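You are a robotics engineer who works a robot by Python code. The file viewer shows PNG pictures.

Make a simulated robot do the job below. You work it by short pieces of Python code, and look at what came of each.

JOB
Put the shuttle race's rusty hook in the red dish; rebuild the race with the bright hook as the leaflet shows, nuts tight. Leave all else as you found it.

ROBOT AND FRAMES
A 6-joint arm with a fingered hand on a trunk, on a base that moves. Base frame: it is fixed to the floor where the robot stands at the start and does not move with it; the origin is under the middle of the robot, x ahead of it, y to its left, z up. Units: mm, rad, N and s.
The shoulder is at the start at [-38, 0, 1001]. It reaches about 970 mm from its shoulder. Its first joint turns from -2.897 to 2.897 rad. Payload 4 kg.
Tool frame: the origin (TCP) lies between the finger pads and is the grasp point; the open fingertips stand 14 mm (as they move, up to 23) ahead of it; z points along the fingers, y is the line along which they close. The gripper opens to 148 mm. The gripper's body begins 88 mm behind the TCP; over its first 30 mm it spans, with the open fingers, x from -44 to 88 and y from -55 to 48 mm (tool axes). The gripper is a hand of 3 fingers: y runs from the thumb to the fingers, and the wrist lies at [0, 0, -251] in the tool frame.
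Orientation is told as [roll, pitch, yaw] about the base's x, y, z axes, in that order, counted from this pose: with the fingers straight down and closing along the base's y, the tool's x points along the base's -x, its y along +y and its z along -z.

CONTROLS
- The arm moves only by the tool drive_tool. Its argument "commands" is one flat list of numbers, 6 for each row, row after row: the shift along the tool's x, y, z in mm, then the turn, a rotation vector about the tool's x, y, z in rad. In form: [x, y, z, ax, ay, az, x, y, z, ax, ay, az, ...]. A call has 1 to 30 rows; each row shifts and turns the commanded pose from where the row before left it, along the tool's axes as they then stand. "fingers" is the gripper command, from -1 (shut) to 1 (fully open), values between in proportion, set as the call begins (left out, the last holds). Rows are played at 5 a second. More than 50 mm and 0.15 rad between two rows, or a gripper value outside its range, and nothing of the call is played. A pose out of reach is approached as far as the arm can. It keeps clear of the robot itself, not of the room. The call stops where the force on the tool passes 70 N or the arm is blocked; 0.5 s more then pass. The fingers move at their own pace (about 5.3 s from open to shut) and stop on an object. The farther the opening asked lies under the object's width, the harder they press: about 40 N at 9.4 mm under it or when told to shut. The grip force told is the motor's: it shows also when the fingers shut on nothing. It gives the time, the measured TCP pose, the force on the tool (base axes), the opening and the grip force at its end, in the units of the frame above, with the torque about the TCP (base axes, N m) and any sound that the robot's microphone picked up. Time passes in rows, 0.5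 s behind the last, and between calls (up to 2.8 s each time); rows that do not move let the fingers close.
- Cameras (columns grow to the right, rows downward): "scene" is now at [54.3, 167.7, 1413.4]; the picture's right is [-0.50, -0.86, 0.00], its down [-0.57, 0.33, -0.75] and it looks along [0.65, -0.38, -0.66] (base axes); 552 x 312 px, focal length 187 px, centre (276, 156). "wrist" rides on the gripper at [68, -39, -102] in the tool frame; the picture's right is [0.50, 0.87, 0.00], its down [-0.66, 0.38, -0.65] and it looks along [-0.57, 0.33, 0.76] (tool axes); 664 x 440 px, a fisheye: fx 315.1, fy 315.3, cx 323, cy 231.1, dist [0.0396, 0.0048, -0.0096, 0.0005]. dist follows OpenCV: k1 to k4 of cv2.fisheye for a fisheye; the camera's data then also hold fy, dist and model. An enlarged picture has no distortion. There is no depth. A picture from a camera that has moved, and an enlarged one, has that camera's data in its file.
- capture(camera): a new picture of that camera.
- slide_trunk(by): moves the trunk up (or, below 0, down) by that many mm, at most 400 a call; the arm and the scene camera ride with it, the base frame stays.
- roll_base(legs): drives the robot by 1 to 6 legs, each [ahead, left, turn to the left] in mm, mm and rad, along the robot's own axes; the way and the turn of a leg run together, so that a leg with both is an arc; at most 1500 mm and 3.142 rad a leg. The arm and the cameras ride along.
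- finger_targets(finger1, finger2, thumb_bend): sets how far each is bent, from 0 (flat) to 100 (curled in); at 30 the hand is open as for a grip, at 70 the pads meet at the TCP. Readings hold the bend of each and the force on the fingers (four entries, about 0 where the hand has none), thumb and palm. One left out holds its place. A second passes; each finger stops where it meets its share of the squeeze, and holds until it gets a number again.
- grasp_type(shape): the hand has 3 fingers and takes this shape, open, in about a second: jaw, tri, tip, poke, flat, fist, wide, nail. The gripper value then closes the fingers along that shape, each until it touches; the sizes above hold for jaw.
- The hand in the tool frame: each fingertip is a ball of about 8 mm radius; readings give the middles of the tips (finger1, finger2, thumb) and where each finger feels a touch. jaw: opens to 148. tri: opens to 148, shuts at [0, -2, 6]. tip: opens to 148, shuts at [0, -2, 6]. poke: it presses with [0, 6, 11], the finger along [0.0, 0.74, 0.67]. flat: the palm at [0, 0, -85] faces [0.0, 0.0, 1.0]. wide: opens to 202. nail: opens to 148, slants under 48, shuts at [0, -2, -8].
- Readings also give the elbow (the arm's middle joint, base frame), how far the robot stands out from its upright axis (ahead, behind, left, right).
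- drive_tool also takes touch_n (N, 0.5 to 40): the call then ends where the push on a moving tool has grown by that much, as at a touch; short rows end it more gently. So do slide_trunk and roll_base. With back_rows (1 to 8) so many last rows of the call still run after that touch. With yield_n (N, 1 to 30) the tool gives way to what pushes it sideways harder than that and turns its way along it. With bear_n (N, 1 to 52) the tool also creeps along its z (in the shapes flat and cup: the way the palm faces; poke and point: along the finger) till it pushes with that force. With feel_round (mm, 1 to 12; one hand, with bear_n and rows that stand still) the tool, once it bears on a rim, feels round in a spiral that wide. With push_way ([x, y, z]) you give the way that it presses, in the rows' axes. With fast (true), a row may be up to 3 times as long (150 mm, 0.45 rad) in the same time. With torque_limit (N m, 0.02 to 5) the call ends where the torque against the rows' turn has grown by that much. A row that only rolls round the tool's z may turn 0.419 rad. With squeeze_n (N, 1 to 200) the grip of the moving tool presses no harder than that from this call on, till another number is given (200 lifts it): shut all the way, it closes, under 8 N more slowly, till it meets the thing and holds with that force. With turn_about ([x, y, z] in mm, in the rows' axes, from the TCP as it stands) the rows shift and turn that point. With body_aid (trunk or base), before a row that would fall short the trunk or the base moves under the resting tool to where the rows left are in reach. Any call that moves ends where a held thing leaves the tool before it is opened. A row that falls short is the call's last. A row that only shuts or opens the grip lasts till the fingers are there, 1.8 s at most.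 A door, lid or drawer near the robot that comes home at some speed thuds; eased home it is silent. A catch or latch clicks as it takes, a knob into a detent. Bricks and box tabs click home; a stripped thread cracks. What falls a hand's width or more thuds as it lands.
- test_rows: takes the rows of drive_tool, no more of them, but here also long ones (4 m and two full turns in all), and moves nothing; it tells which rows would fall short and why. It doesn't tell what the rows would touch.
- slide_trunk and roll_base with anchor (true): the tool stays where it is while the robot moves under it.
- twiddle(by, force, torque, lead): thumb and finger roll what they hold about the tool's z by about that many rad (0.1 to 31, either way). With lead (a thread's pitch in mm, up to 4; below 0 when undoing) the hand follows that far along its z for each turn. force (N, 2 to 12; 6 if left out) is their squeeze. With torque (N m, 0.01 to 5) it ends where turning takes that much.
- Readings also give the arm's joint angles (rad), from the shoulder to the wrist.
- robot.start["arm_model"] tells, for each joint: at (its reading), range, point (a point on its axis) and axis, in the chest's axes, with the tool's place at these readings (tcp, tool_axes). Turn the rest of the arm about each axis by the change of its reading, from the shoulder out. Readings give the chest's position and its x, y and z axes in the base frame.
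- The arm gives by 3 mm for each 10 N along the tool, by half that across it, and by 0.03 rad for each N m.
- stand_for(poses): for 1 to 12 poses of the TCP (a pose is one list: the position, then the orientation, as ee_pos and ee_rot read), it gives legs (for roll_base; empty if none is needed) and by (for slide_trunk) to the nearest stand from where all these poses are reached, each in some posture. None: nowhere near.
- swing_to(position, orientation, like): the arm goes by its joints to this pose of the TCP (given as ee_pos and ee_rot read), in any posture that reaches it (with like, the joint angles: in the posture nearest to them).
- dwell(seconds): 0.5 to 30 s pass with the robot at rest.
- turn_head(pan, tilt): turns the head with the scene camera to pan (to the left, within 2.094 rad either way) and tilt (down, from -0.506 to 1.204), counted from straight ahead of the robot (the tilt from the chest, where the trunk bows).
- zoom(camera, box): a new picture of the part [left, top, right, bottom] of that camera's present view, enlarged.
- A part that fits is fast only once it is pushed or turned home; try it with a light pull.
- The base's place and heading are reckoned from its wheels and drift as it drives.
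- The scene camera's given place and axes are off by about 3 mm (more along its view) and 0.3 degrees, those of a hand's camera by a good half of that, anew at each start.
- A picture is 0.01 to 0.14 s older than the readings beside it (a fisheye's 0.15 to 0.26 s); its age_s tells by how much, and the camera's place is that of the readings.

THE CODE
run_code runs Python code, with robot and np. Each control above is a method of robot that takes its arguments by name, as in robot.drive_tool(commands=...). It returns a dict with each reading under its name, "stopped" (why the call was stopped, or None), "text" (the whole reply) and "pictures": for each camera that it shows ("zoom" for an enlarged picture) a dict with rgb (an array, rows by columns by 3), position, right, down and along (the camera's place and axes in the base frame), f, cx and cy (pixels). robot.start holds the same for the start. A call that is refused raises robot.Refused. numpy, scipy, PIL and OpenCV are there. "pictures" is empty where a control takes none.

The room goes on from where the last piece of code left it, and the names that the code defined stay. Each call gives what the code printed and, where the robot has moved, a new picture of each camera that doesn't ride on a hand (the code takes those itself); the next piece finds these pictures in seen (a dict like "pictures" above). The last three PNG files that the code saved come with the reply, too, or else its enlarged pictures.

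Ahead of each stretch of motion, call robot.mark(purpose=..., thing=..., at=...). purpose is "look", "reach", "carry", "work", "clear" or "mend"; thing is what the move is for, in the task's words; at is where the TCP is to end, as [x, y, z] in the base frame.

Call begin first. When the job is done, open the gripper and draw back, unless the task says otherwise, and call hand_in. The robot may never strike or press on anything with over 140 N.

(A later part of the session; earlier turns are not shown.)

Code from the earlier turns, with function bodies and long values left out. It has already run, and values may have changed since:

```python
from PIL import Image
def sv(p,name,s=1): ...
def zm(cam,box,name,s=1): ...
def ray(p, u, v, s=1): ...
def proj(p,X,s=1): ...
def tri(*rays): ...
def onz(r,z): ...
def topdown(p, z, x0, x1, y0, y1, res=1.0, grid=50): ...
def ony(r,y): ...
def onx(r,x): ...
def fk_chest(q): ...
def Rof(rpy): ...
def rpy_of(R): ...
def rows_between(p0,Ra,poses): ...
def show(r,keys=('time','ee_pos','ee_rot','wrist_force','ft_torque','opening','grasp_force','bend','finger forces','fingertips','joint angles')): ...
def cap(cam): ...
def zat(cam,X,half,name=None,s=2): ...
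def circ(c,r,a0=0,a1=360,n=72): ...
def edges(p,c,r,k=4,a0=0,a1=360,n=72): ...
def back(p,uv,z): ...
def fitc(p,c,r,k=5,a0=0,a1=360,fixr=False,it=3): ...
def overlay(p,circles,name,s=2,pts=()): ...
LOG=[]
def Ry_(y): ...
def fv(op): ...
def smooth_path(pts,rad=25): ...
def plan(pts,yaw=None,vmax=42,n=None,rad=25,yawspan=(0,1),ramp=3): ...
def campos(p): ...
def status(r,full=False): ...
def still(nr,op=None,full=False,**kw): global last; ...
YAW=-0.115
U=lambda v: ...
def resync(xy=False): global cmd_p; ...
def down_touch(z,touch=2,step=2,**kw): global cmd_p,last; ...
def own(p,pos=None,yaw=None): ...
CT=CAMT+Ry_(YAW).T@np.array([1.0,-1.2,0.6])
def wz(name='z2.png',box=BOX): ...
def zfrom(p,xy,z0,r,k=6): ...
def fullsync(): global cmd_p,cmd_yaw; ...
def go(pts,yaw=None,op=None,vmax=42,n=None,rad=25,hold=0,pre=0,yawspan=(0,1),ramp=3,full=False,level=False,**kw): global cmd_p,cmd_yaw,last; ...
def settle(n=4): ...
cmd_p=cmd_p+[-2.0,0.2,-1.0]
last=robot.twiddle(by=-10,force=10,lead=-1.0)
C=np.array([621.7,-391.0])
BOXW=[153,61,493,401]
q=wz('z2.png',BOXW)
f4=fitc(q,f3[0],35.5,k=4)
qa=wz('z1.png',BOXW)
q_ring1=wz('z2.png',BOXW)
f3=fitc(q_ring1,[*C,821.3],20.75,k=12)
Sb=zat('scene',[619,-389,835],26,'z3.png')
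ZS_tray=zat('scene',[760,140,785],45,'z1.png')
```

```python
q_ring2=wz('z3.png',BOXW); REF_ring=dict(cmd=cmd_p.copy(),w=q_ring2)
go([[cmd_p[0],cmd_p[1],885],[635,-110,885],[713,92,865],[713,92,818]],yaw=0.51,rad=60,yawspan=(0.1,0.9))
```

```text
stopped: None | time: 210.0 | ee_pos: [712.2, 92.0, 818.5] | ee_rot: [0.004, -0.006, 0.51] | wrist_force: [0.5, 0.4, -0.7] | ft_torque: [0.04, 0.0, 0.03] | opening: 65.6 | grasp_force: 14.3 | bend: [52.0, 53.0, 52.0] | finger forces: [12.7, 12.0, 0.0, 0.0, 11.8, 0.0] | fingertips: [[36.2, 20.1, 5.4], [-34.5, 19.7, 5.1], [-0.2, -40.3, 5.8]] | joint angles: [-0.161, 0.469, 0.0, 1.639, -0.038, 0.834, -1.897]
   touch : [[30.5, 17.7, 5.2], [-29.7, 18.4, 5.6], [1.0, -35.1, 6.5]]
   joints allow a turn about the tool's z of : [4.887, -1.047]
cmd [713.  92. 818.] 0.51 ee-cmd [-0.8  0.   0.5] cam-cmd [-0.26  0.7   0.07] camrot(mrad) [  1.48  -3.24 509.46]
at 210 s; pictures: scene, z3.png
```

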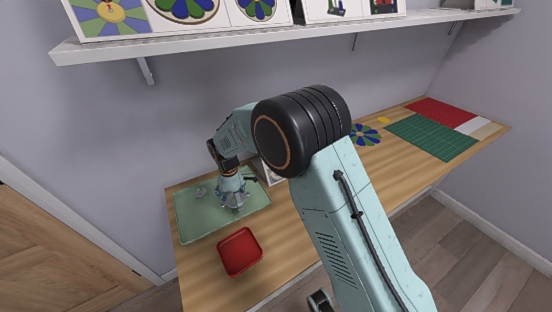

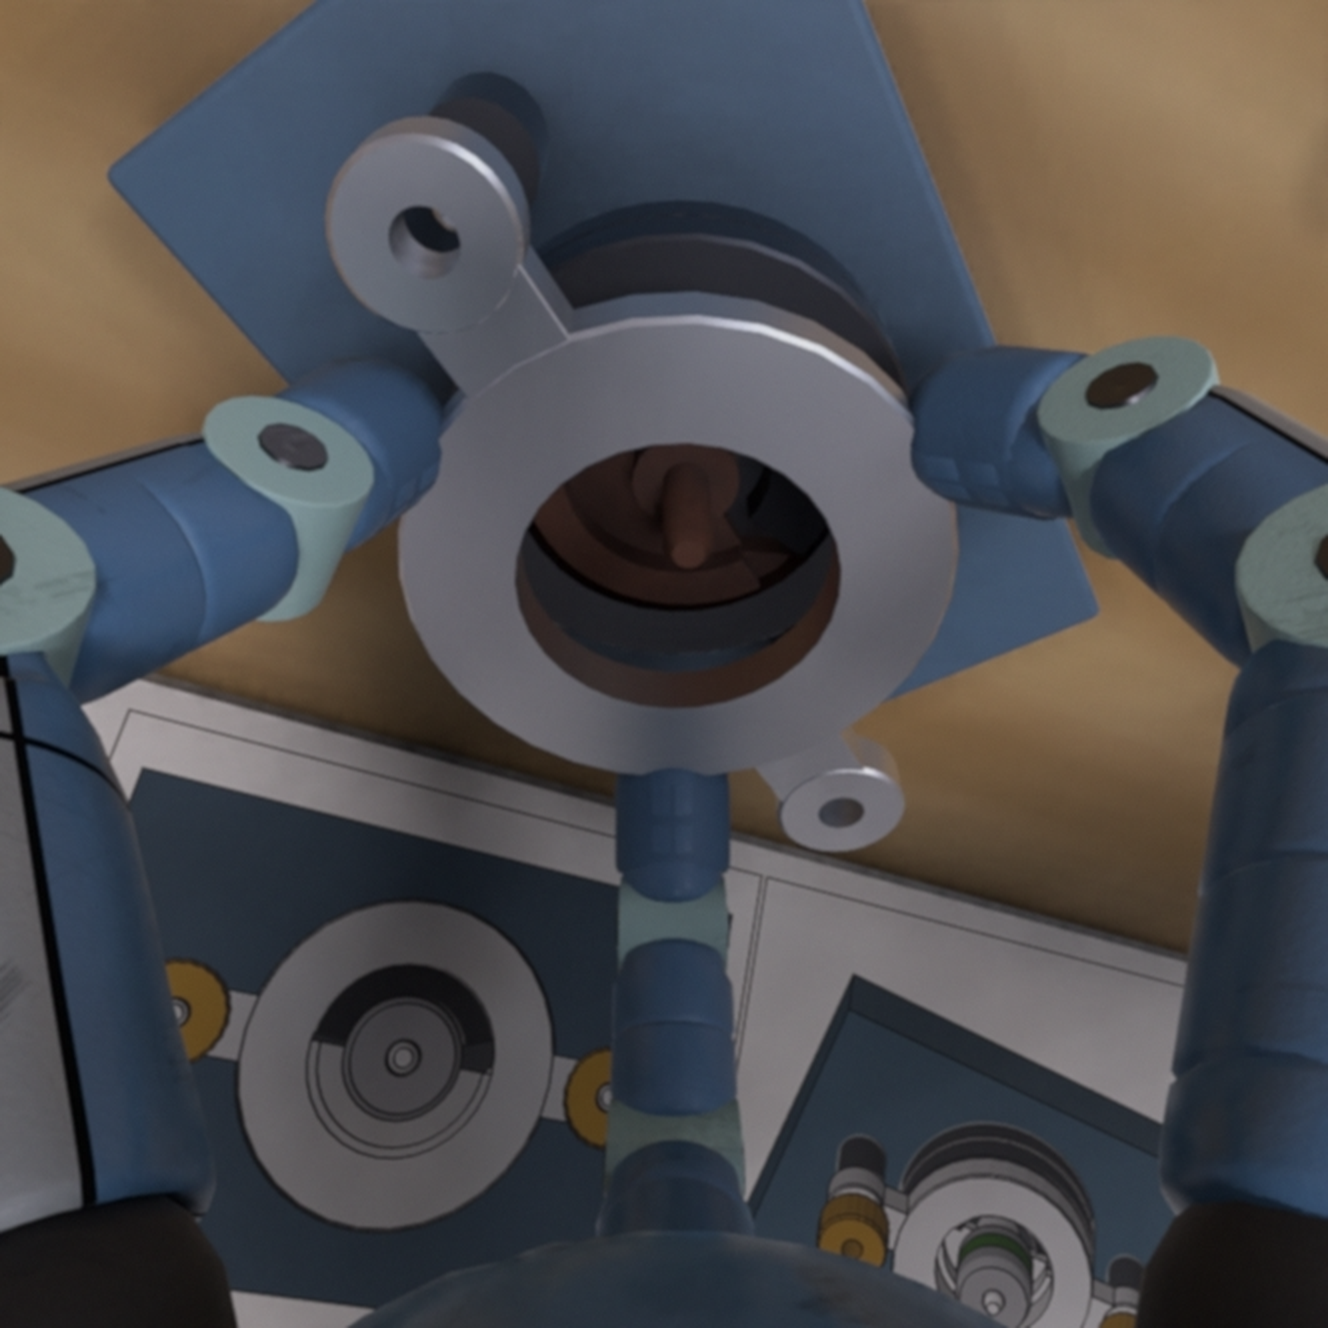

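```python
q=wz('z2.png',BOXW)
Image.fromarray(topdown(q,789,640,790,17,167,0.15,grid=10)).save('td.png')
Sb=zat('scene',[713,92,800],36,'z1.png')
```

```text
at 210 s; pictures: z2.png, td.png, z1.png
```

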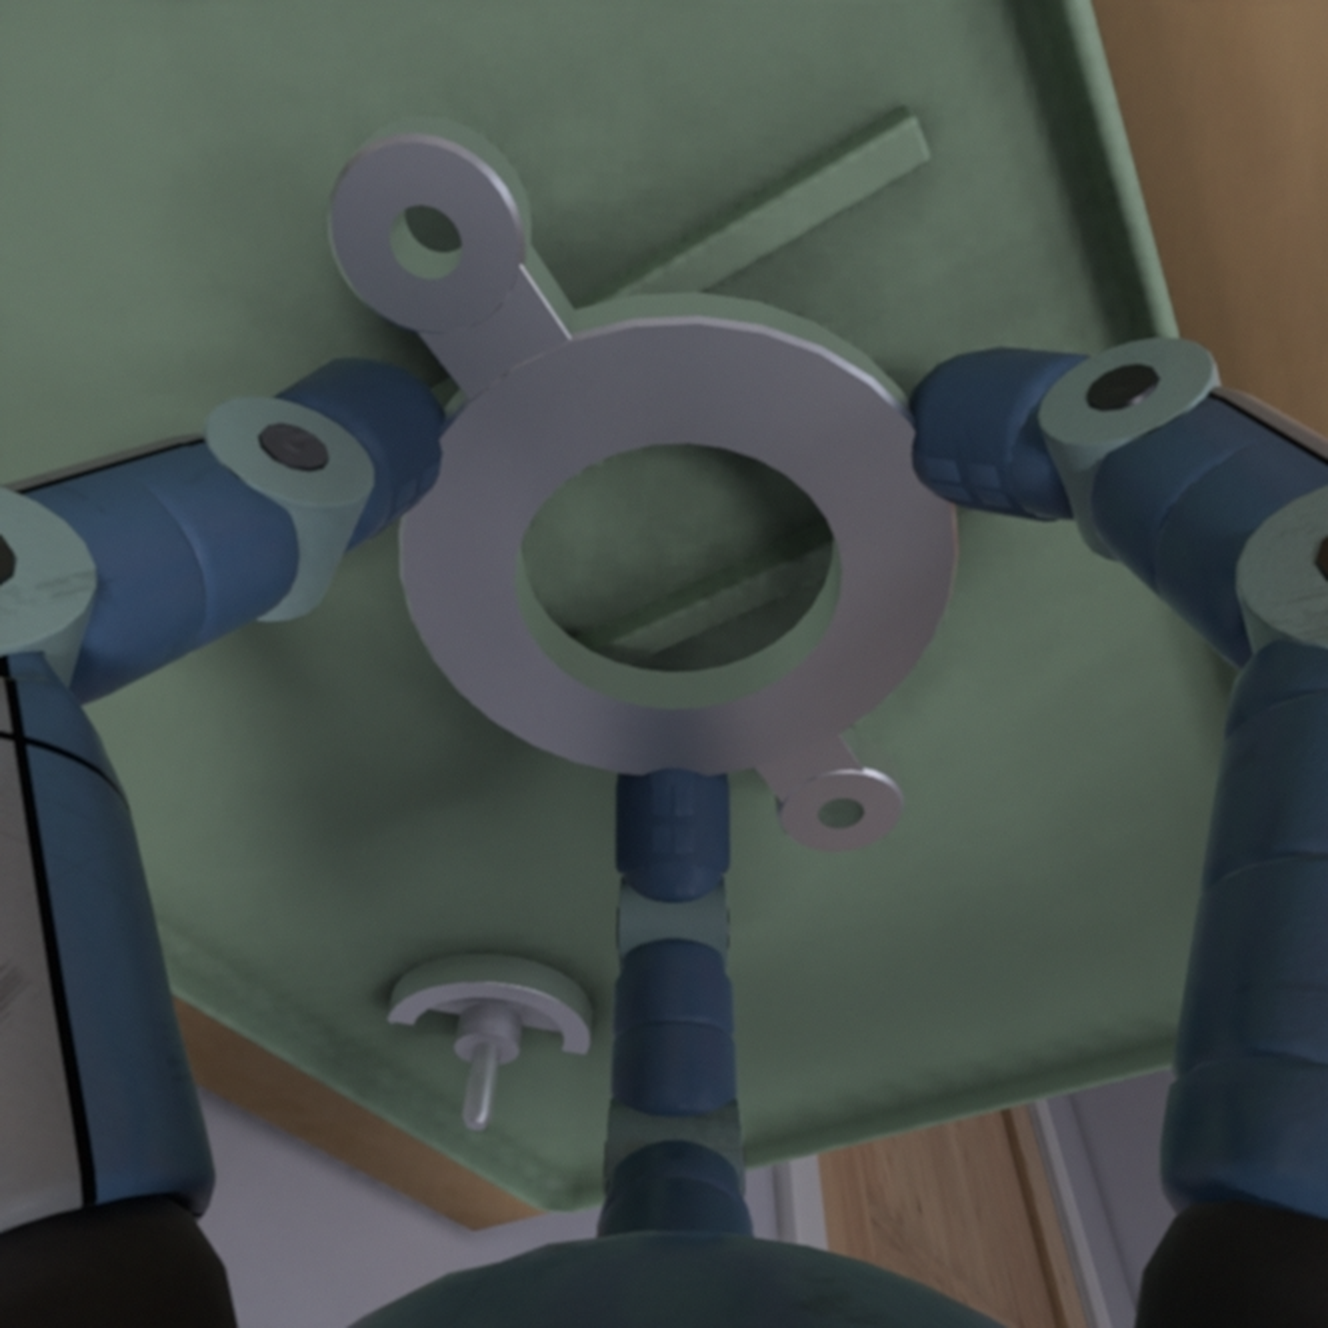

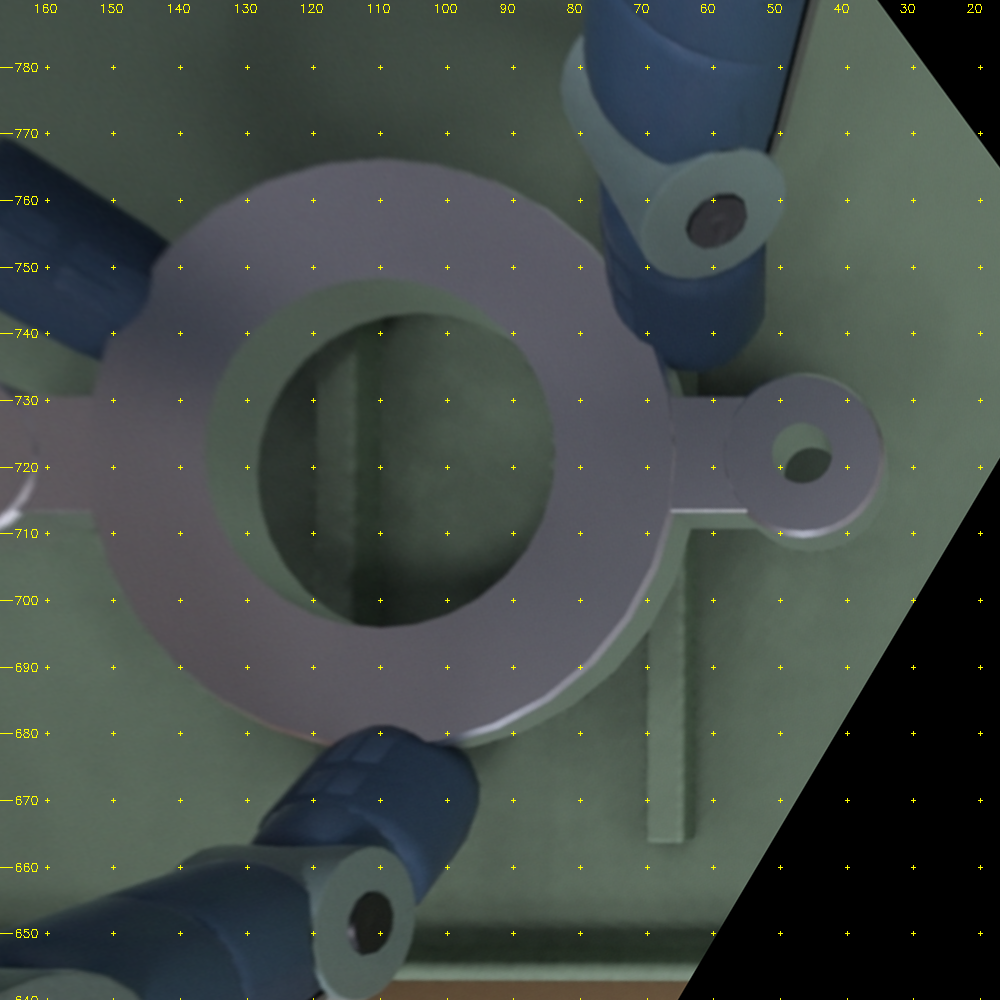

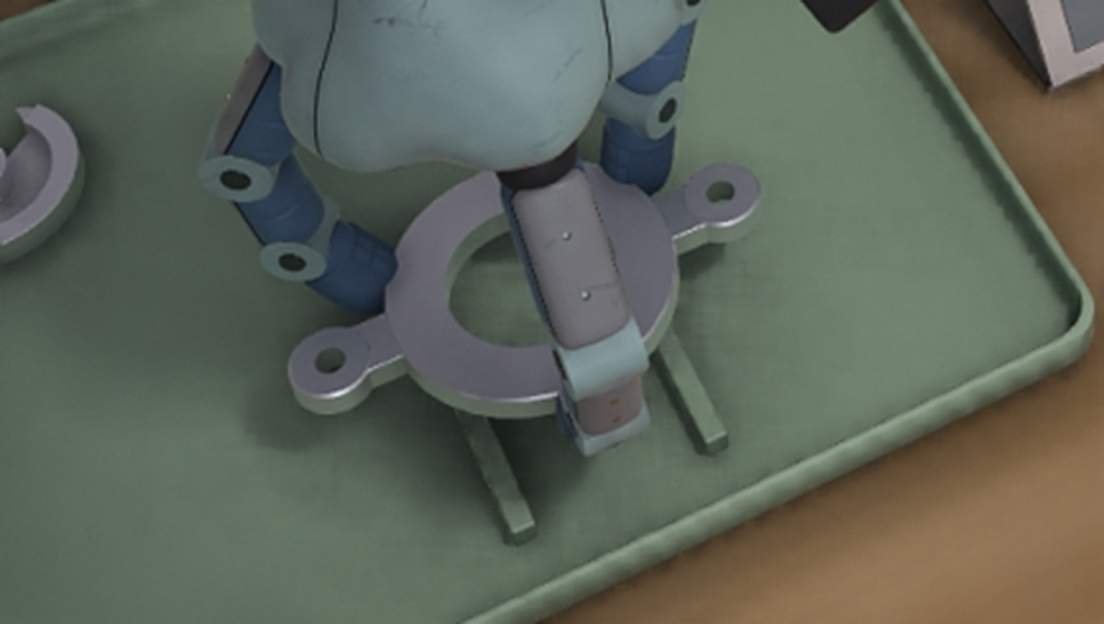

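```python
q_tray=q
go([[713,92.3,802.5]],n=3)
down_touch(793,touch=2.5,step=1.5)
PARK_ring=cmd_p.copy(); PARK_ring_meas=0.5*(LOG[-1][2]+LOG[-1][4])
robot.mark(purpose='clear',thing='race ring',at=[713,92,850])
still(3,op=80)
q_parkring=wz('z1.png',BOXW)
robot.mark(purpose='reach',thing='rusty hook',at=[621.3,-390.5,834])
go([[713,92.3,822]],n=2,ramp=1)
go([[713,92.3,860],[640,-110,880],[621.3,-390.5,882],[621.3,-390.5,858]],yaw=YAW,rad=50,op=24,yawspan=(0.1,0.9))
```

```text
stopped: None | time: 211.1 | ee_pos: [710.8, 91.7, 803.2] | ee_rot: [0.004, -0.006, 0.51] | wrist_force: [0.8, -0.2, -0.6] | ft_torque: [0.0, 0.01, 0.03] | opening: 65.6 | grasp_force: 14.0 | bend: [52.0, 53.0, 52.0] | finger forces: [12.7, 11.9, 0.0, 0.1, 11.7, 0.0] | fingertips: [[36.2, 20.1, 5.4], [-34.5, 19.7, 5.1], [-0.2, -40.3, 5.8]] | joint angles: [-0.161, 0.49, 0.0, 1.653, -0.038, 0.799, -1.897]
   touch : [[31.1, 18.4, 6.2], [-30.1, 17.4, 5.9], [0.7, -35.3, 5.5]]
   joints allow a turn about the tool's z of : [4.887, -1.047]
cmd [713.   92.3 802.5] 0.51 ee-cmd [-2.2 -0.6  0.7] cam-cmd [-3.43  0.1   1.39] camrot(mrad) [  0.78  -3.8  510.23]
stopped: stopped in row 4: the force on the tool changed by as much as was asked; the commanded pose now lies on the row's line, as far along as the tool got | time: 212.5 | ee_pos: [710.7, 91.3, 801.7] | ee_rot: [0.004, -0.006, 0.51] | wrist_force: [-0.1, 0.5, 1.0] | ft_torque: [-0.02, 0.02, 0.01] | opening: 65.6 | grasp_force: 14.3 | bend: [52.0, 53.0, 52.0] | finger forces: [12.4, 11.7, 0.0, 0.1, 12.2, 0.1] | fingertips: [[35.4, 20.1, 6.2], [-34.9, 19.9, 6.1], [-0.2, -40.3, 5.8]] | joint angles: [-0.161, 0.496, 0.0, 1.653, -0.04, 0.796, -1.894]
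   touch : [[31.3, 17.9, 6.3], [-31.1, 16.9, 5.7], [1.4, -35.4, 5.8]]
   joints allow a turn about the tool's z of : [4.887, -1.047]
   stopped in row 4 : the force on the tool changed by as much as was asked; the commanded pose now lies on the row's line, as far along as the tool got
cmd [713.   92.3 793. ] 0.51 ee-cmd [-2.3 -1.   8.7] cam-cmd [-1.43  0.92  8.21] camrot(mrad) [  1.99  -4.86 509.31]
stopped: None | time: 213.8 | ee_pos: [710.7, 91.3, 801.3] | ee_rot: [0.004, -0.006, 0.51] | wrist_force: [0.2, -0.8, 0.5] | ft_torque: [-0.01, 0.01, 0.0] | opening: 79.8 | grasp_force: 0.2 | bend: [48.0, 49.0, 48.0] | finger forces: [0.0, 0.0, 0.0, 0.0, 0.0, 0.1] | fingertips: [[41.6, 24.2, 6.8], [-40.9, 23.7, 6.3], [-0.3, -48.2, 6.1]] | joint angles: [-0.161, 0.496, 0.0, 1.653, -0.038, 0.794, -1.895]
   mean force : [0.11, 0.04, 0.58]
   joints allow a turn about the tool's z of : [4.887, -1.047]
cmd [713.    92.3  801.45] 0.51 ee-cmd [-2.3  -1.   -0.15] cam-cmd [-1.41  0.96 -0.52] camrot(mrad) [  2.72  -6.43 509.18]
stopped: None | time: 214.7 | ee_pos: [710.8, 92.9, 821.6] | ee_rot: [0.002, -0.006, 0.509] | wrist_force: [0.1, 0.9, -0.8] | ft_torque: [0.01, 0.01, -0.01] | opening: 79.8 | grasp_force: 0.1 | bend: [48.0, 49.0, 48.0] | finger forces: [0.0, 0.0, 0.1, 0.0, 0.0, 0.0] | fingertips: [[41.6, 24.2, 6.8], [-40.9, 23.7, 6.3], [-0.3, -48.2, 6.1]] | joint angles: [-0.161, 0.463, 0.0, 1.646, -0.037, 0.833, -1.897]
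   joints allow a turn about the tool's z of : [4.887, -1.047]
cmd [713.   92.3 822. ] 0.51 ee-cmd [-2.2  0.6 -0.4] cam-cmd [-2.07 -0.16  0.06] camrot(mrad) [  1.04  -7.71 508.38]
stopped: None | time: 218.3 | ee_pos: [619.1, -389.7, 855.3] | ee_rot: [0.002, -0.002, -0.117] | wrist_force: [0.2, 0.4, -0.4] | ft_torque: [0.04, -0.01, 0.01] | opening: 22.6 | grasp_force: 0.0 | bend: [64.0, 63.0, 64.0] | finger forces: [0.1, 0.0, 0.1, 0.0, 0.0, 0.0] | fingertips: [[17.3, 10.0, 6.5], [-17.6, 10.4, 6.4], [0.1, -19.5, 5.5]] | joint angles: [0.764, 0.599, 0.0, 1.368, 0.161, 1.038, -2.292]
   joints allow a turn about the tool's z of : [5.236, -0.698]
cmd [ 621.3 -390.5  858. ] -0.115 ee-cmd [-2.2  0.8 -2.7] cam-cmd [-2.9   1.74 -3.  ] camrot(mrad) [   2.96    0.35 -116.8 ]
at 218 s; pictures: scene, z1.png
```

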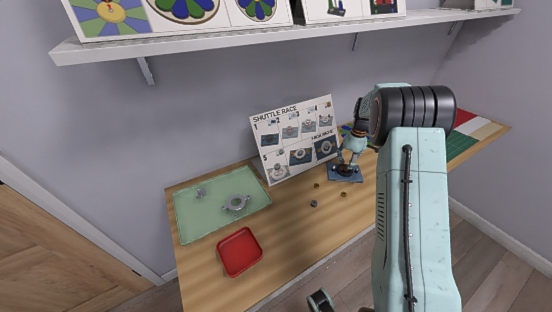

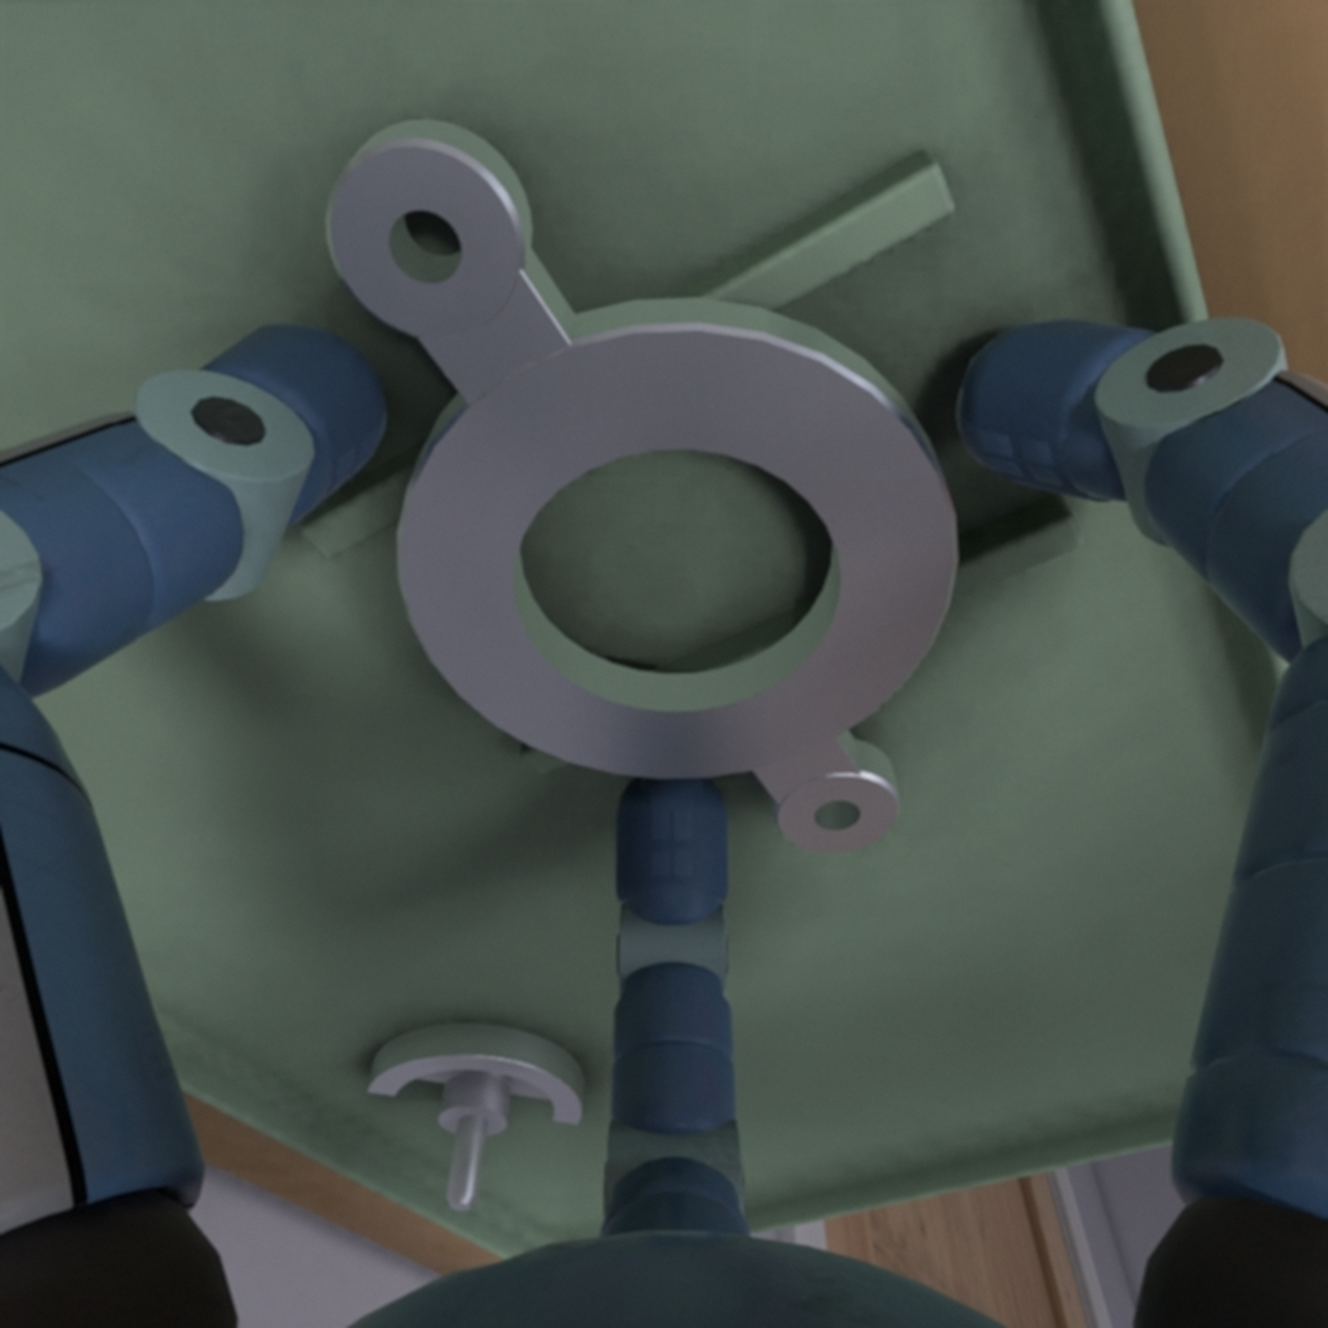

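```python
q_rust0=wz('z2.png',[193,60,453,320])
S_rust0=zat('scene',[619,-389,825],26,'z1.png')
def bright(im,g=0.55): return (255*(im/255.)**g).astype(np.uint8)
Image.fromarray(bright(topdown(q_rust0,813,560,684,-452,-328,0.12,grid=10))).save('td.png')
```

```text
at 218 s; pictures: z2.png, z1.png, td.png
```

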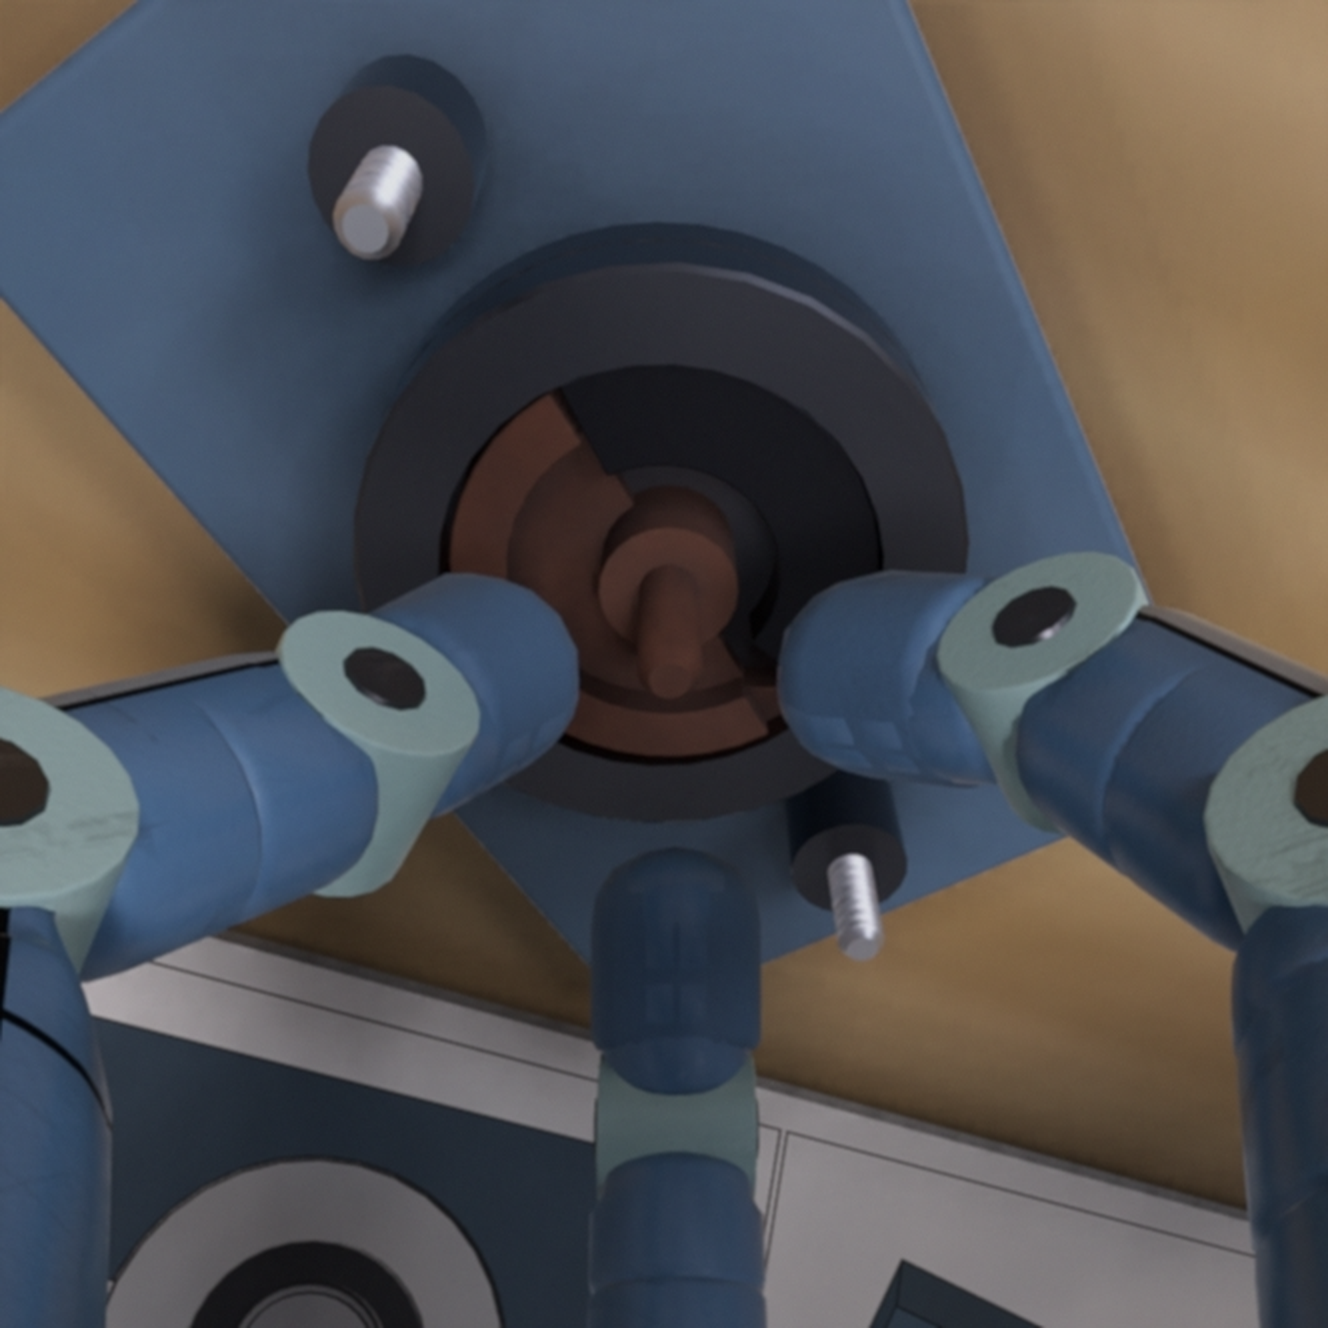

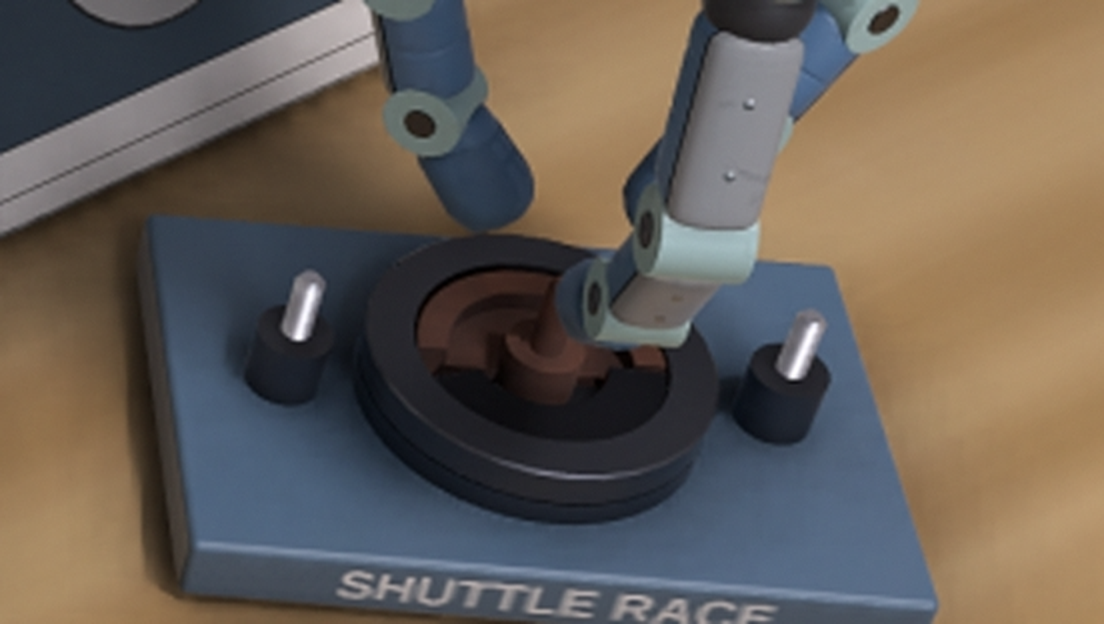

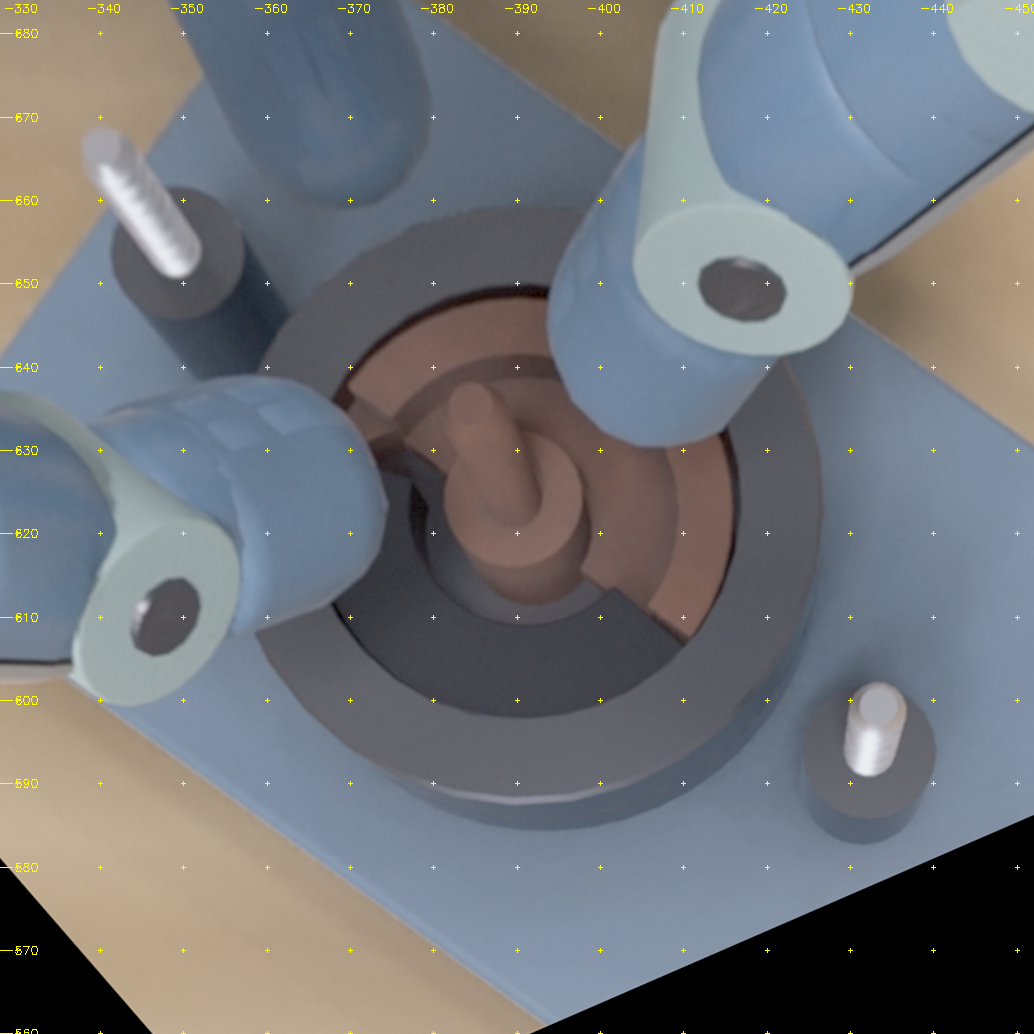

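```python
fullsync(); cmd_yaw=YAW
q=own(q_rust0); q_rust0=q
cs=[]
for uv,z,r,k in [((662,562),813.3,25.4,8),((390,172),813.3,7.9,6),((849,868),813.3,7.9,6),((365,230),829.5,2.1,4),((860,945),829.5,2.1,4),((668,588),816,8.1,6),((669,680),835,2.2,4),((662,545),813.3,35.3,8)]:
    f=fitc(q,onz(ray(q,*uv,2),z),r,k=k); print(f); cs.append(f[:2])
overlay(q,cs,'z2.png')
d=cs[2][0]-cs[1][0]; print(np.linalg.norm(d),np.degrees(np.arctan2(d[1],d[0])),(cs[2][0]+cs[1][0])/2)
d=cs[4][0]-cs[3][0]; print(np.linalg.norm(d),np.degrees(np.arctan2(d[1],d[0])),(cs[4][0]+cs[3][0])/2)
```

```text
sync [ 619.85 -389.53  855.15] -0.11889942090158184
(array([ 619.97, -390.17,  813.3 ]), 24.81, 0.08, 51)
(array([ 591.56, -431.08,  813.3 ]), 7.88, 0.04, 67)
(array([ 650.05, -349.78,  813.3 ]), 7.82, 0.01, 63)
(array([ 591.76, -431.09,  829.5 ]), 2.11, 0.06, 50)
(array([ 649.76, -349.96,  829.5 ]), 2.0, 0.05, 70)
(array([ 619.87, -389.85,  816.  ]), 7.9, 0.0, 63)
(array([ 619.78, -389.92,  835.  ]), 2.16, 0.05, 64)
(array([ 616.29, -391.47,  813.3 ]), 34.66, 0.21, 33)
100.14937417970137 54.26624624159787 [ 620.8  -390.43  813.3 ]
99.7341767741398 54.44166545991741 [ 620.76 -390.52  829.5 ]
at 218 s; pictures: z2.png
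```

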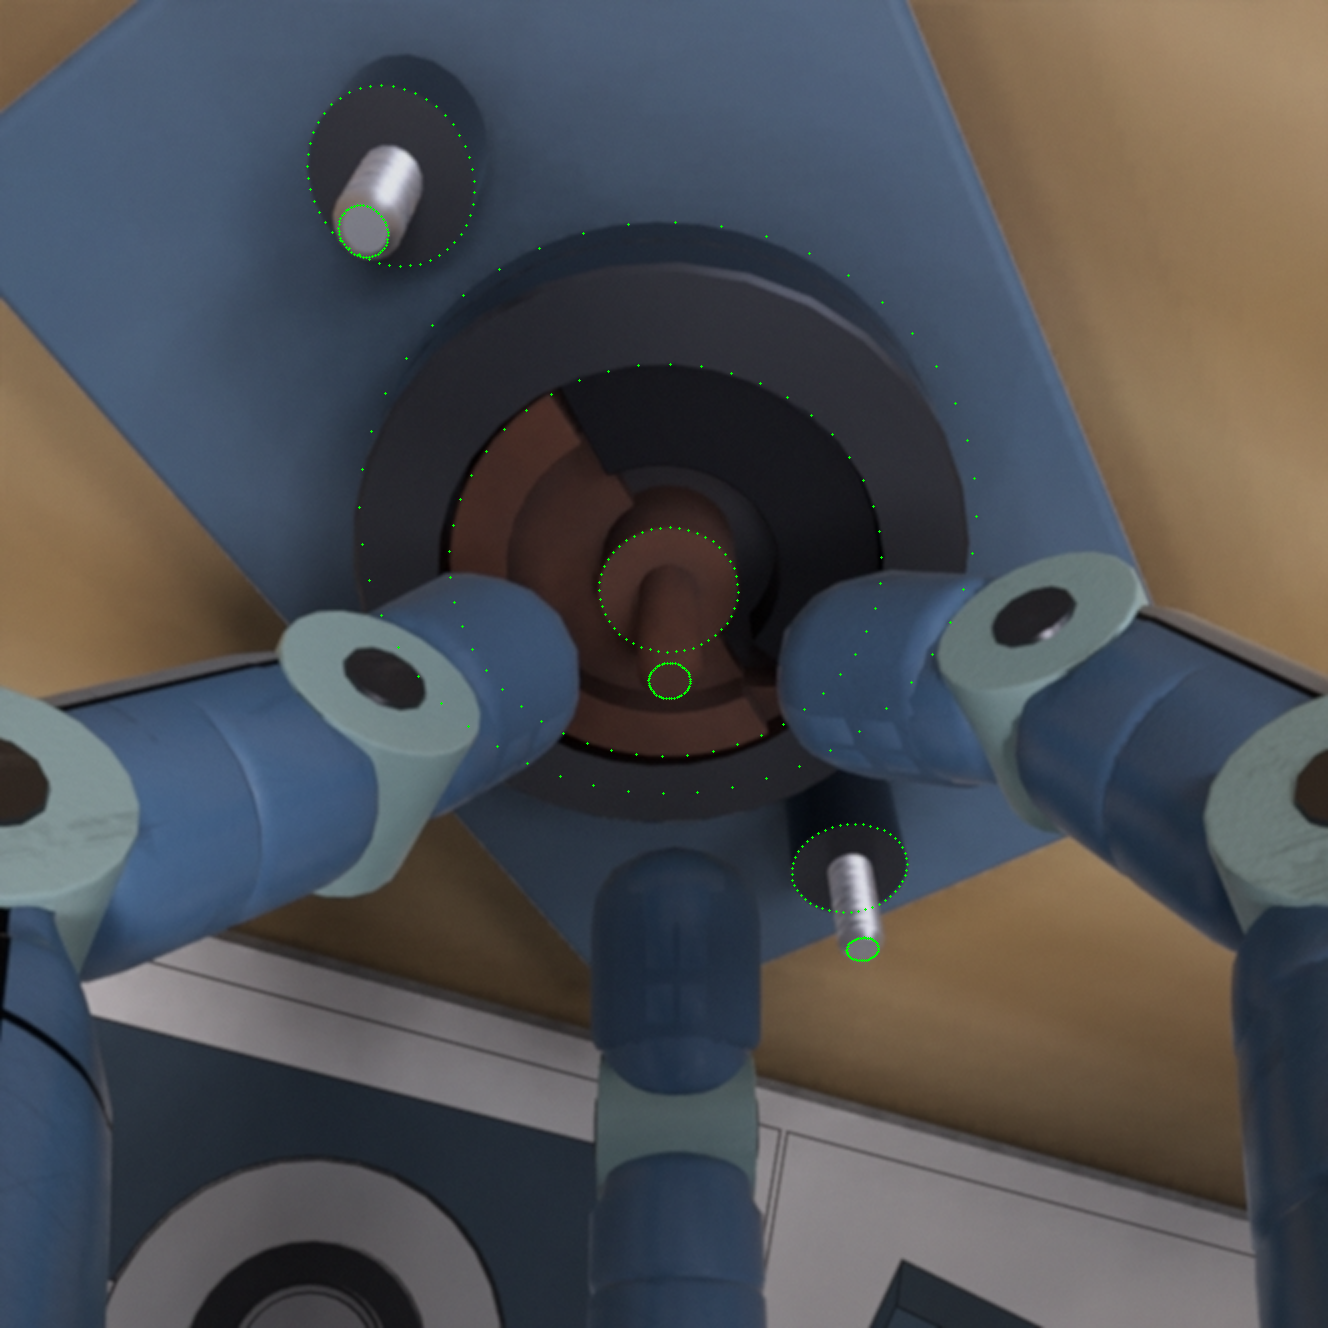

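```python
CT=CT+Ry_(YAW).T@np.array([0.25,-0.6,0])
go([[620.1,-390.5,832.3]],n=5,op=16)
still(4,op=0,squeeze_n=20)
q_rust1=wz('z2.png',[193,60,453,320])
Sb=zat('scene',[619,-389,825],26,'z1.png')
```

```text
stopped: None | time: 219.6 | ee_pos: [619.6, -391.9, 833.0] | ee_rot: [0.002, -0.002, -0.117] | wrist_force: [-0.2, -0.1, -0.3] | ft_torque: [-0.01, 0.01, 0.05] | opening: 15.5 | grasp_force: 0.0 | bend: [66.0, 66.0, 66.0] | finger forces: [0.0, 0.0, 0.0, 0.0, 0.0, 0.1] | fingertips: [[13.3, 7.7, 5.2], [-13.6, 8.3, 6.8], [-0.4, -16.0, 6.0]] | joint angles: [0.761, 0.63, 0.0, 1.379, 0.164, 0.995, -2.297]
   joints allow a turn about the tool's z of : [5.236, -0.698]
cmd [ 620.1 -390.5  832.3] -0.115 ee-cmd [-0.5 -1.4  0.7] cam-cmd [-0.53 -1.2   1.18] camrot(mrad) [   1.69   -1.58 -116.58]
stopped: None | time: 221.4 | ee_pos: [619.6, -391.9, 833.1] | ee_rot: [0.002, -0.002, -0.117] | wrist_force: [0.3, -0.2, 0.1] | ft_torque: [-0.02, 0.01, -0.01] | opening: 4.4 | grasp_force: 14.1 | bend: [70.0, 70.0, 69.0] | finger forces: [12.9, 12.5, 0.0, 0.1, 11.2, 0.1] | fingertips: [[8.0, 3.8, 5.3], [-8.1, 4.5, 5.0], [0.3, -7.2, 5.1]] | joint angles: [0.761, 0.63, 0.0, 1.379, 0.164, 0.995, -2.297]
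   mean force : [-0.27, 0.0, 0.12]
   touch : [[3.4, 2.7, 5.3], [-2.1, 3.1, 4.7], [-0.1, -1.8, 5.3]]
   joints allow a turn about the tool's z of : [5.236, -0.698]
cmd [ 620.1 -390.5  832.3] -0.115 ee-cmd [-0.5 -1.4  0.8] cam-cmd [-0.51 -1.24  1.27] camrot(mrad) [   1.31   -1.71 -116.65]
at 221 s; pictures: scene, z2.png, z1.png
```

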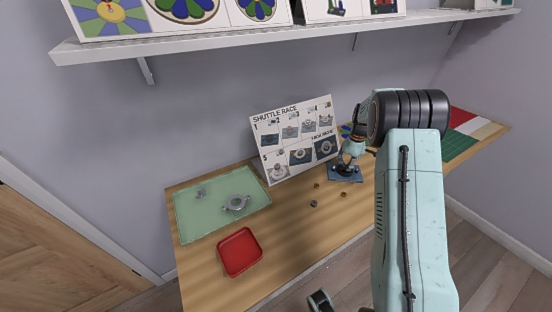

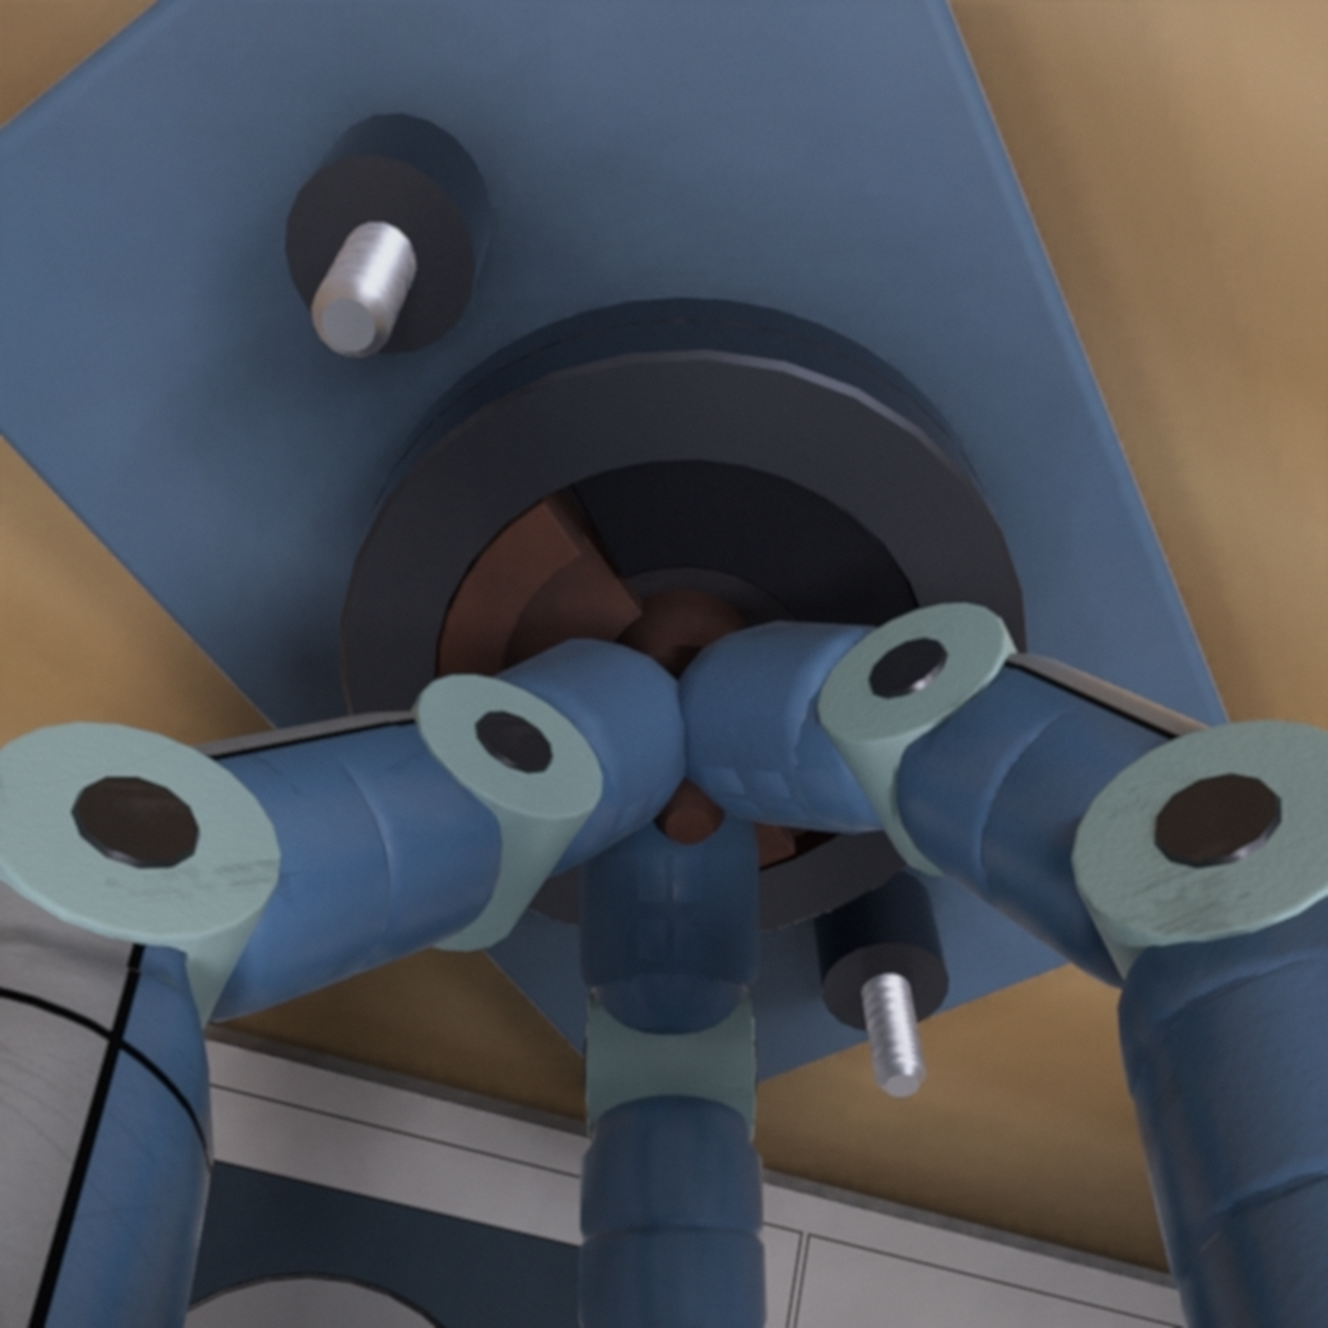

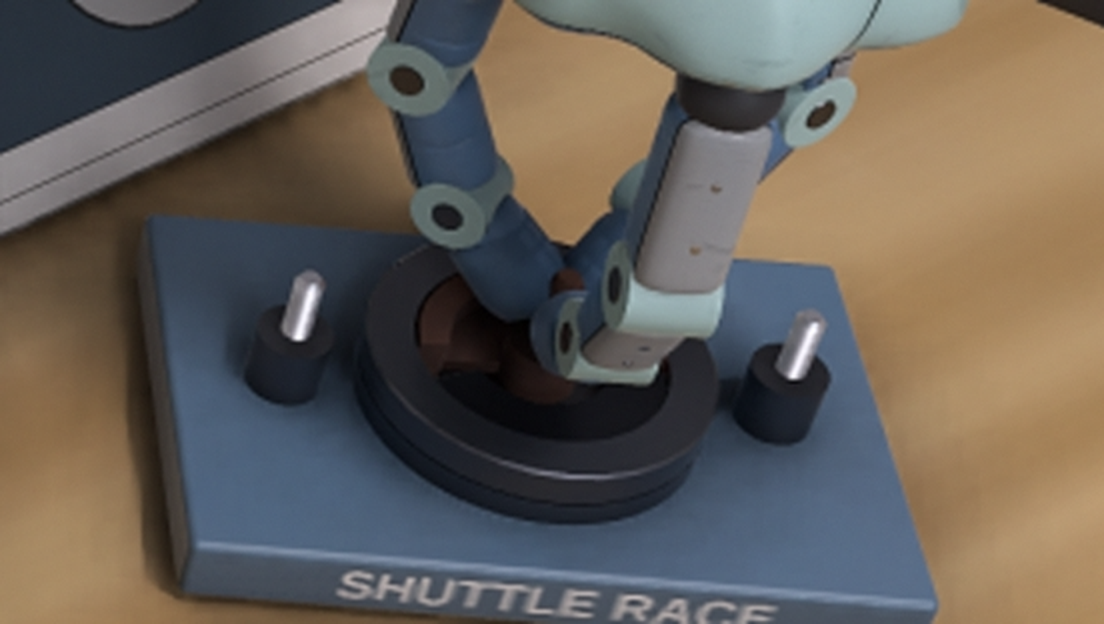

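```python
q_rust1=wz('z3.png',[193,60,453,320])
robot.mark(purpose='carry',thing='rusty hook',at=[540,150,815])
go([cmd_p+[0,0.3,18]],vmax=2.5,ramp=2,touch_n=6)
q_rust2=wz('z2.png',[193,60,453,320])
Sb=zat('scene',[619,-389,825],26,'z1.png')
ZS_dish=zat('scene',[540,150,790],55)
Image.fromarray(topdown(ZS_dish,785,450,640,50,250,0.25,grid=20)).save('td.png')
```

```text
stopped: None | time: 223.6 | ee_pos: [620.2, -392.7, 851.1] | ee_rot: [0.002, -0.002, -0.117] | wrist_force: [0.6, -1.0, 0.3] | ft_torque: [-0.01, 0.01, -0.01] | opening: 4.5 | grasp_force: 13.8 | bend: [70.0, 70.0, 69.0] | finger forces: [13.0, 12.2, 0.0, 0.0, 10.9, 0.0] | fingertips: [[8.0, 3.8, 5.3], [-8.1, 4.5, 5.0], [0.3, -7.2, 5.1]] | joint angles: [0.766, 0.607, 0.0, 1.365, 0.161, 1.031, -2.293]
   touch : [[2.5, 1.9, 4.9], [-3.4, 3.0, 5.0], [-0.4, -2.0, 5.1]]
   joints allow a turn about the tool's z of : [5.236, -0.698]
cmd [ 620.1 -390.2  850.3] -0.115 ee-cmd [ 0.1 -2.5  0.8] cam-cmd [-1.35 -2.13  0.98] camrot(mrad) [   1.37   -0.36 -116.88]
at 224 s; pictures: scene, z2.png, z1.png, td.png
```

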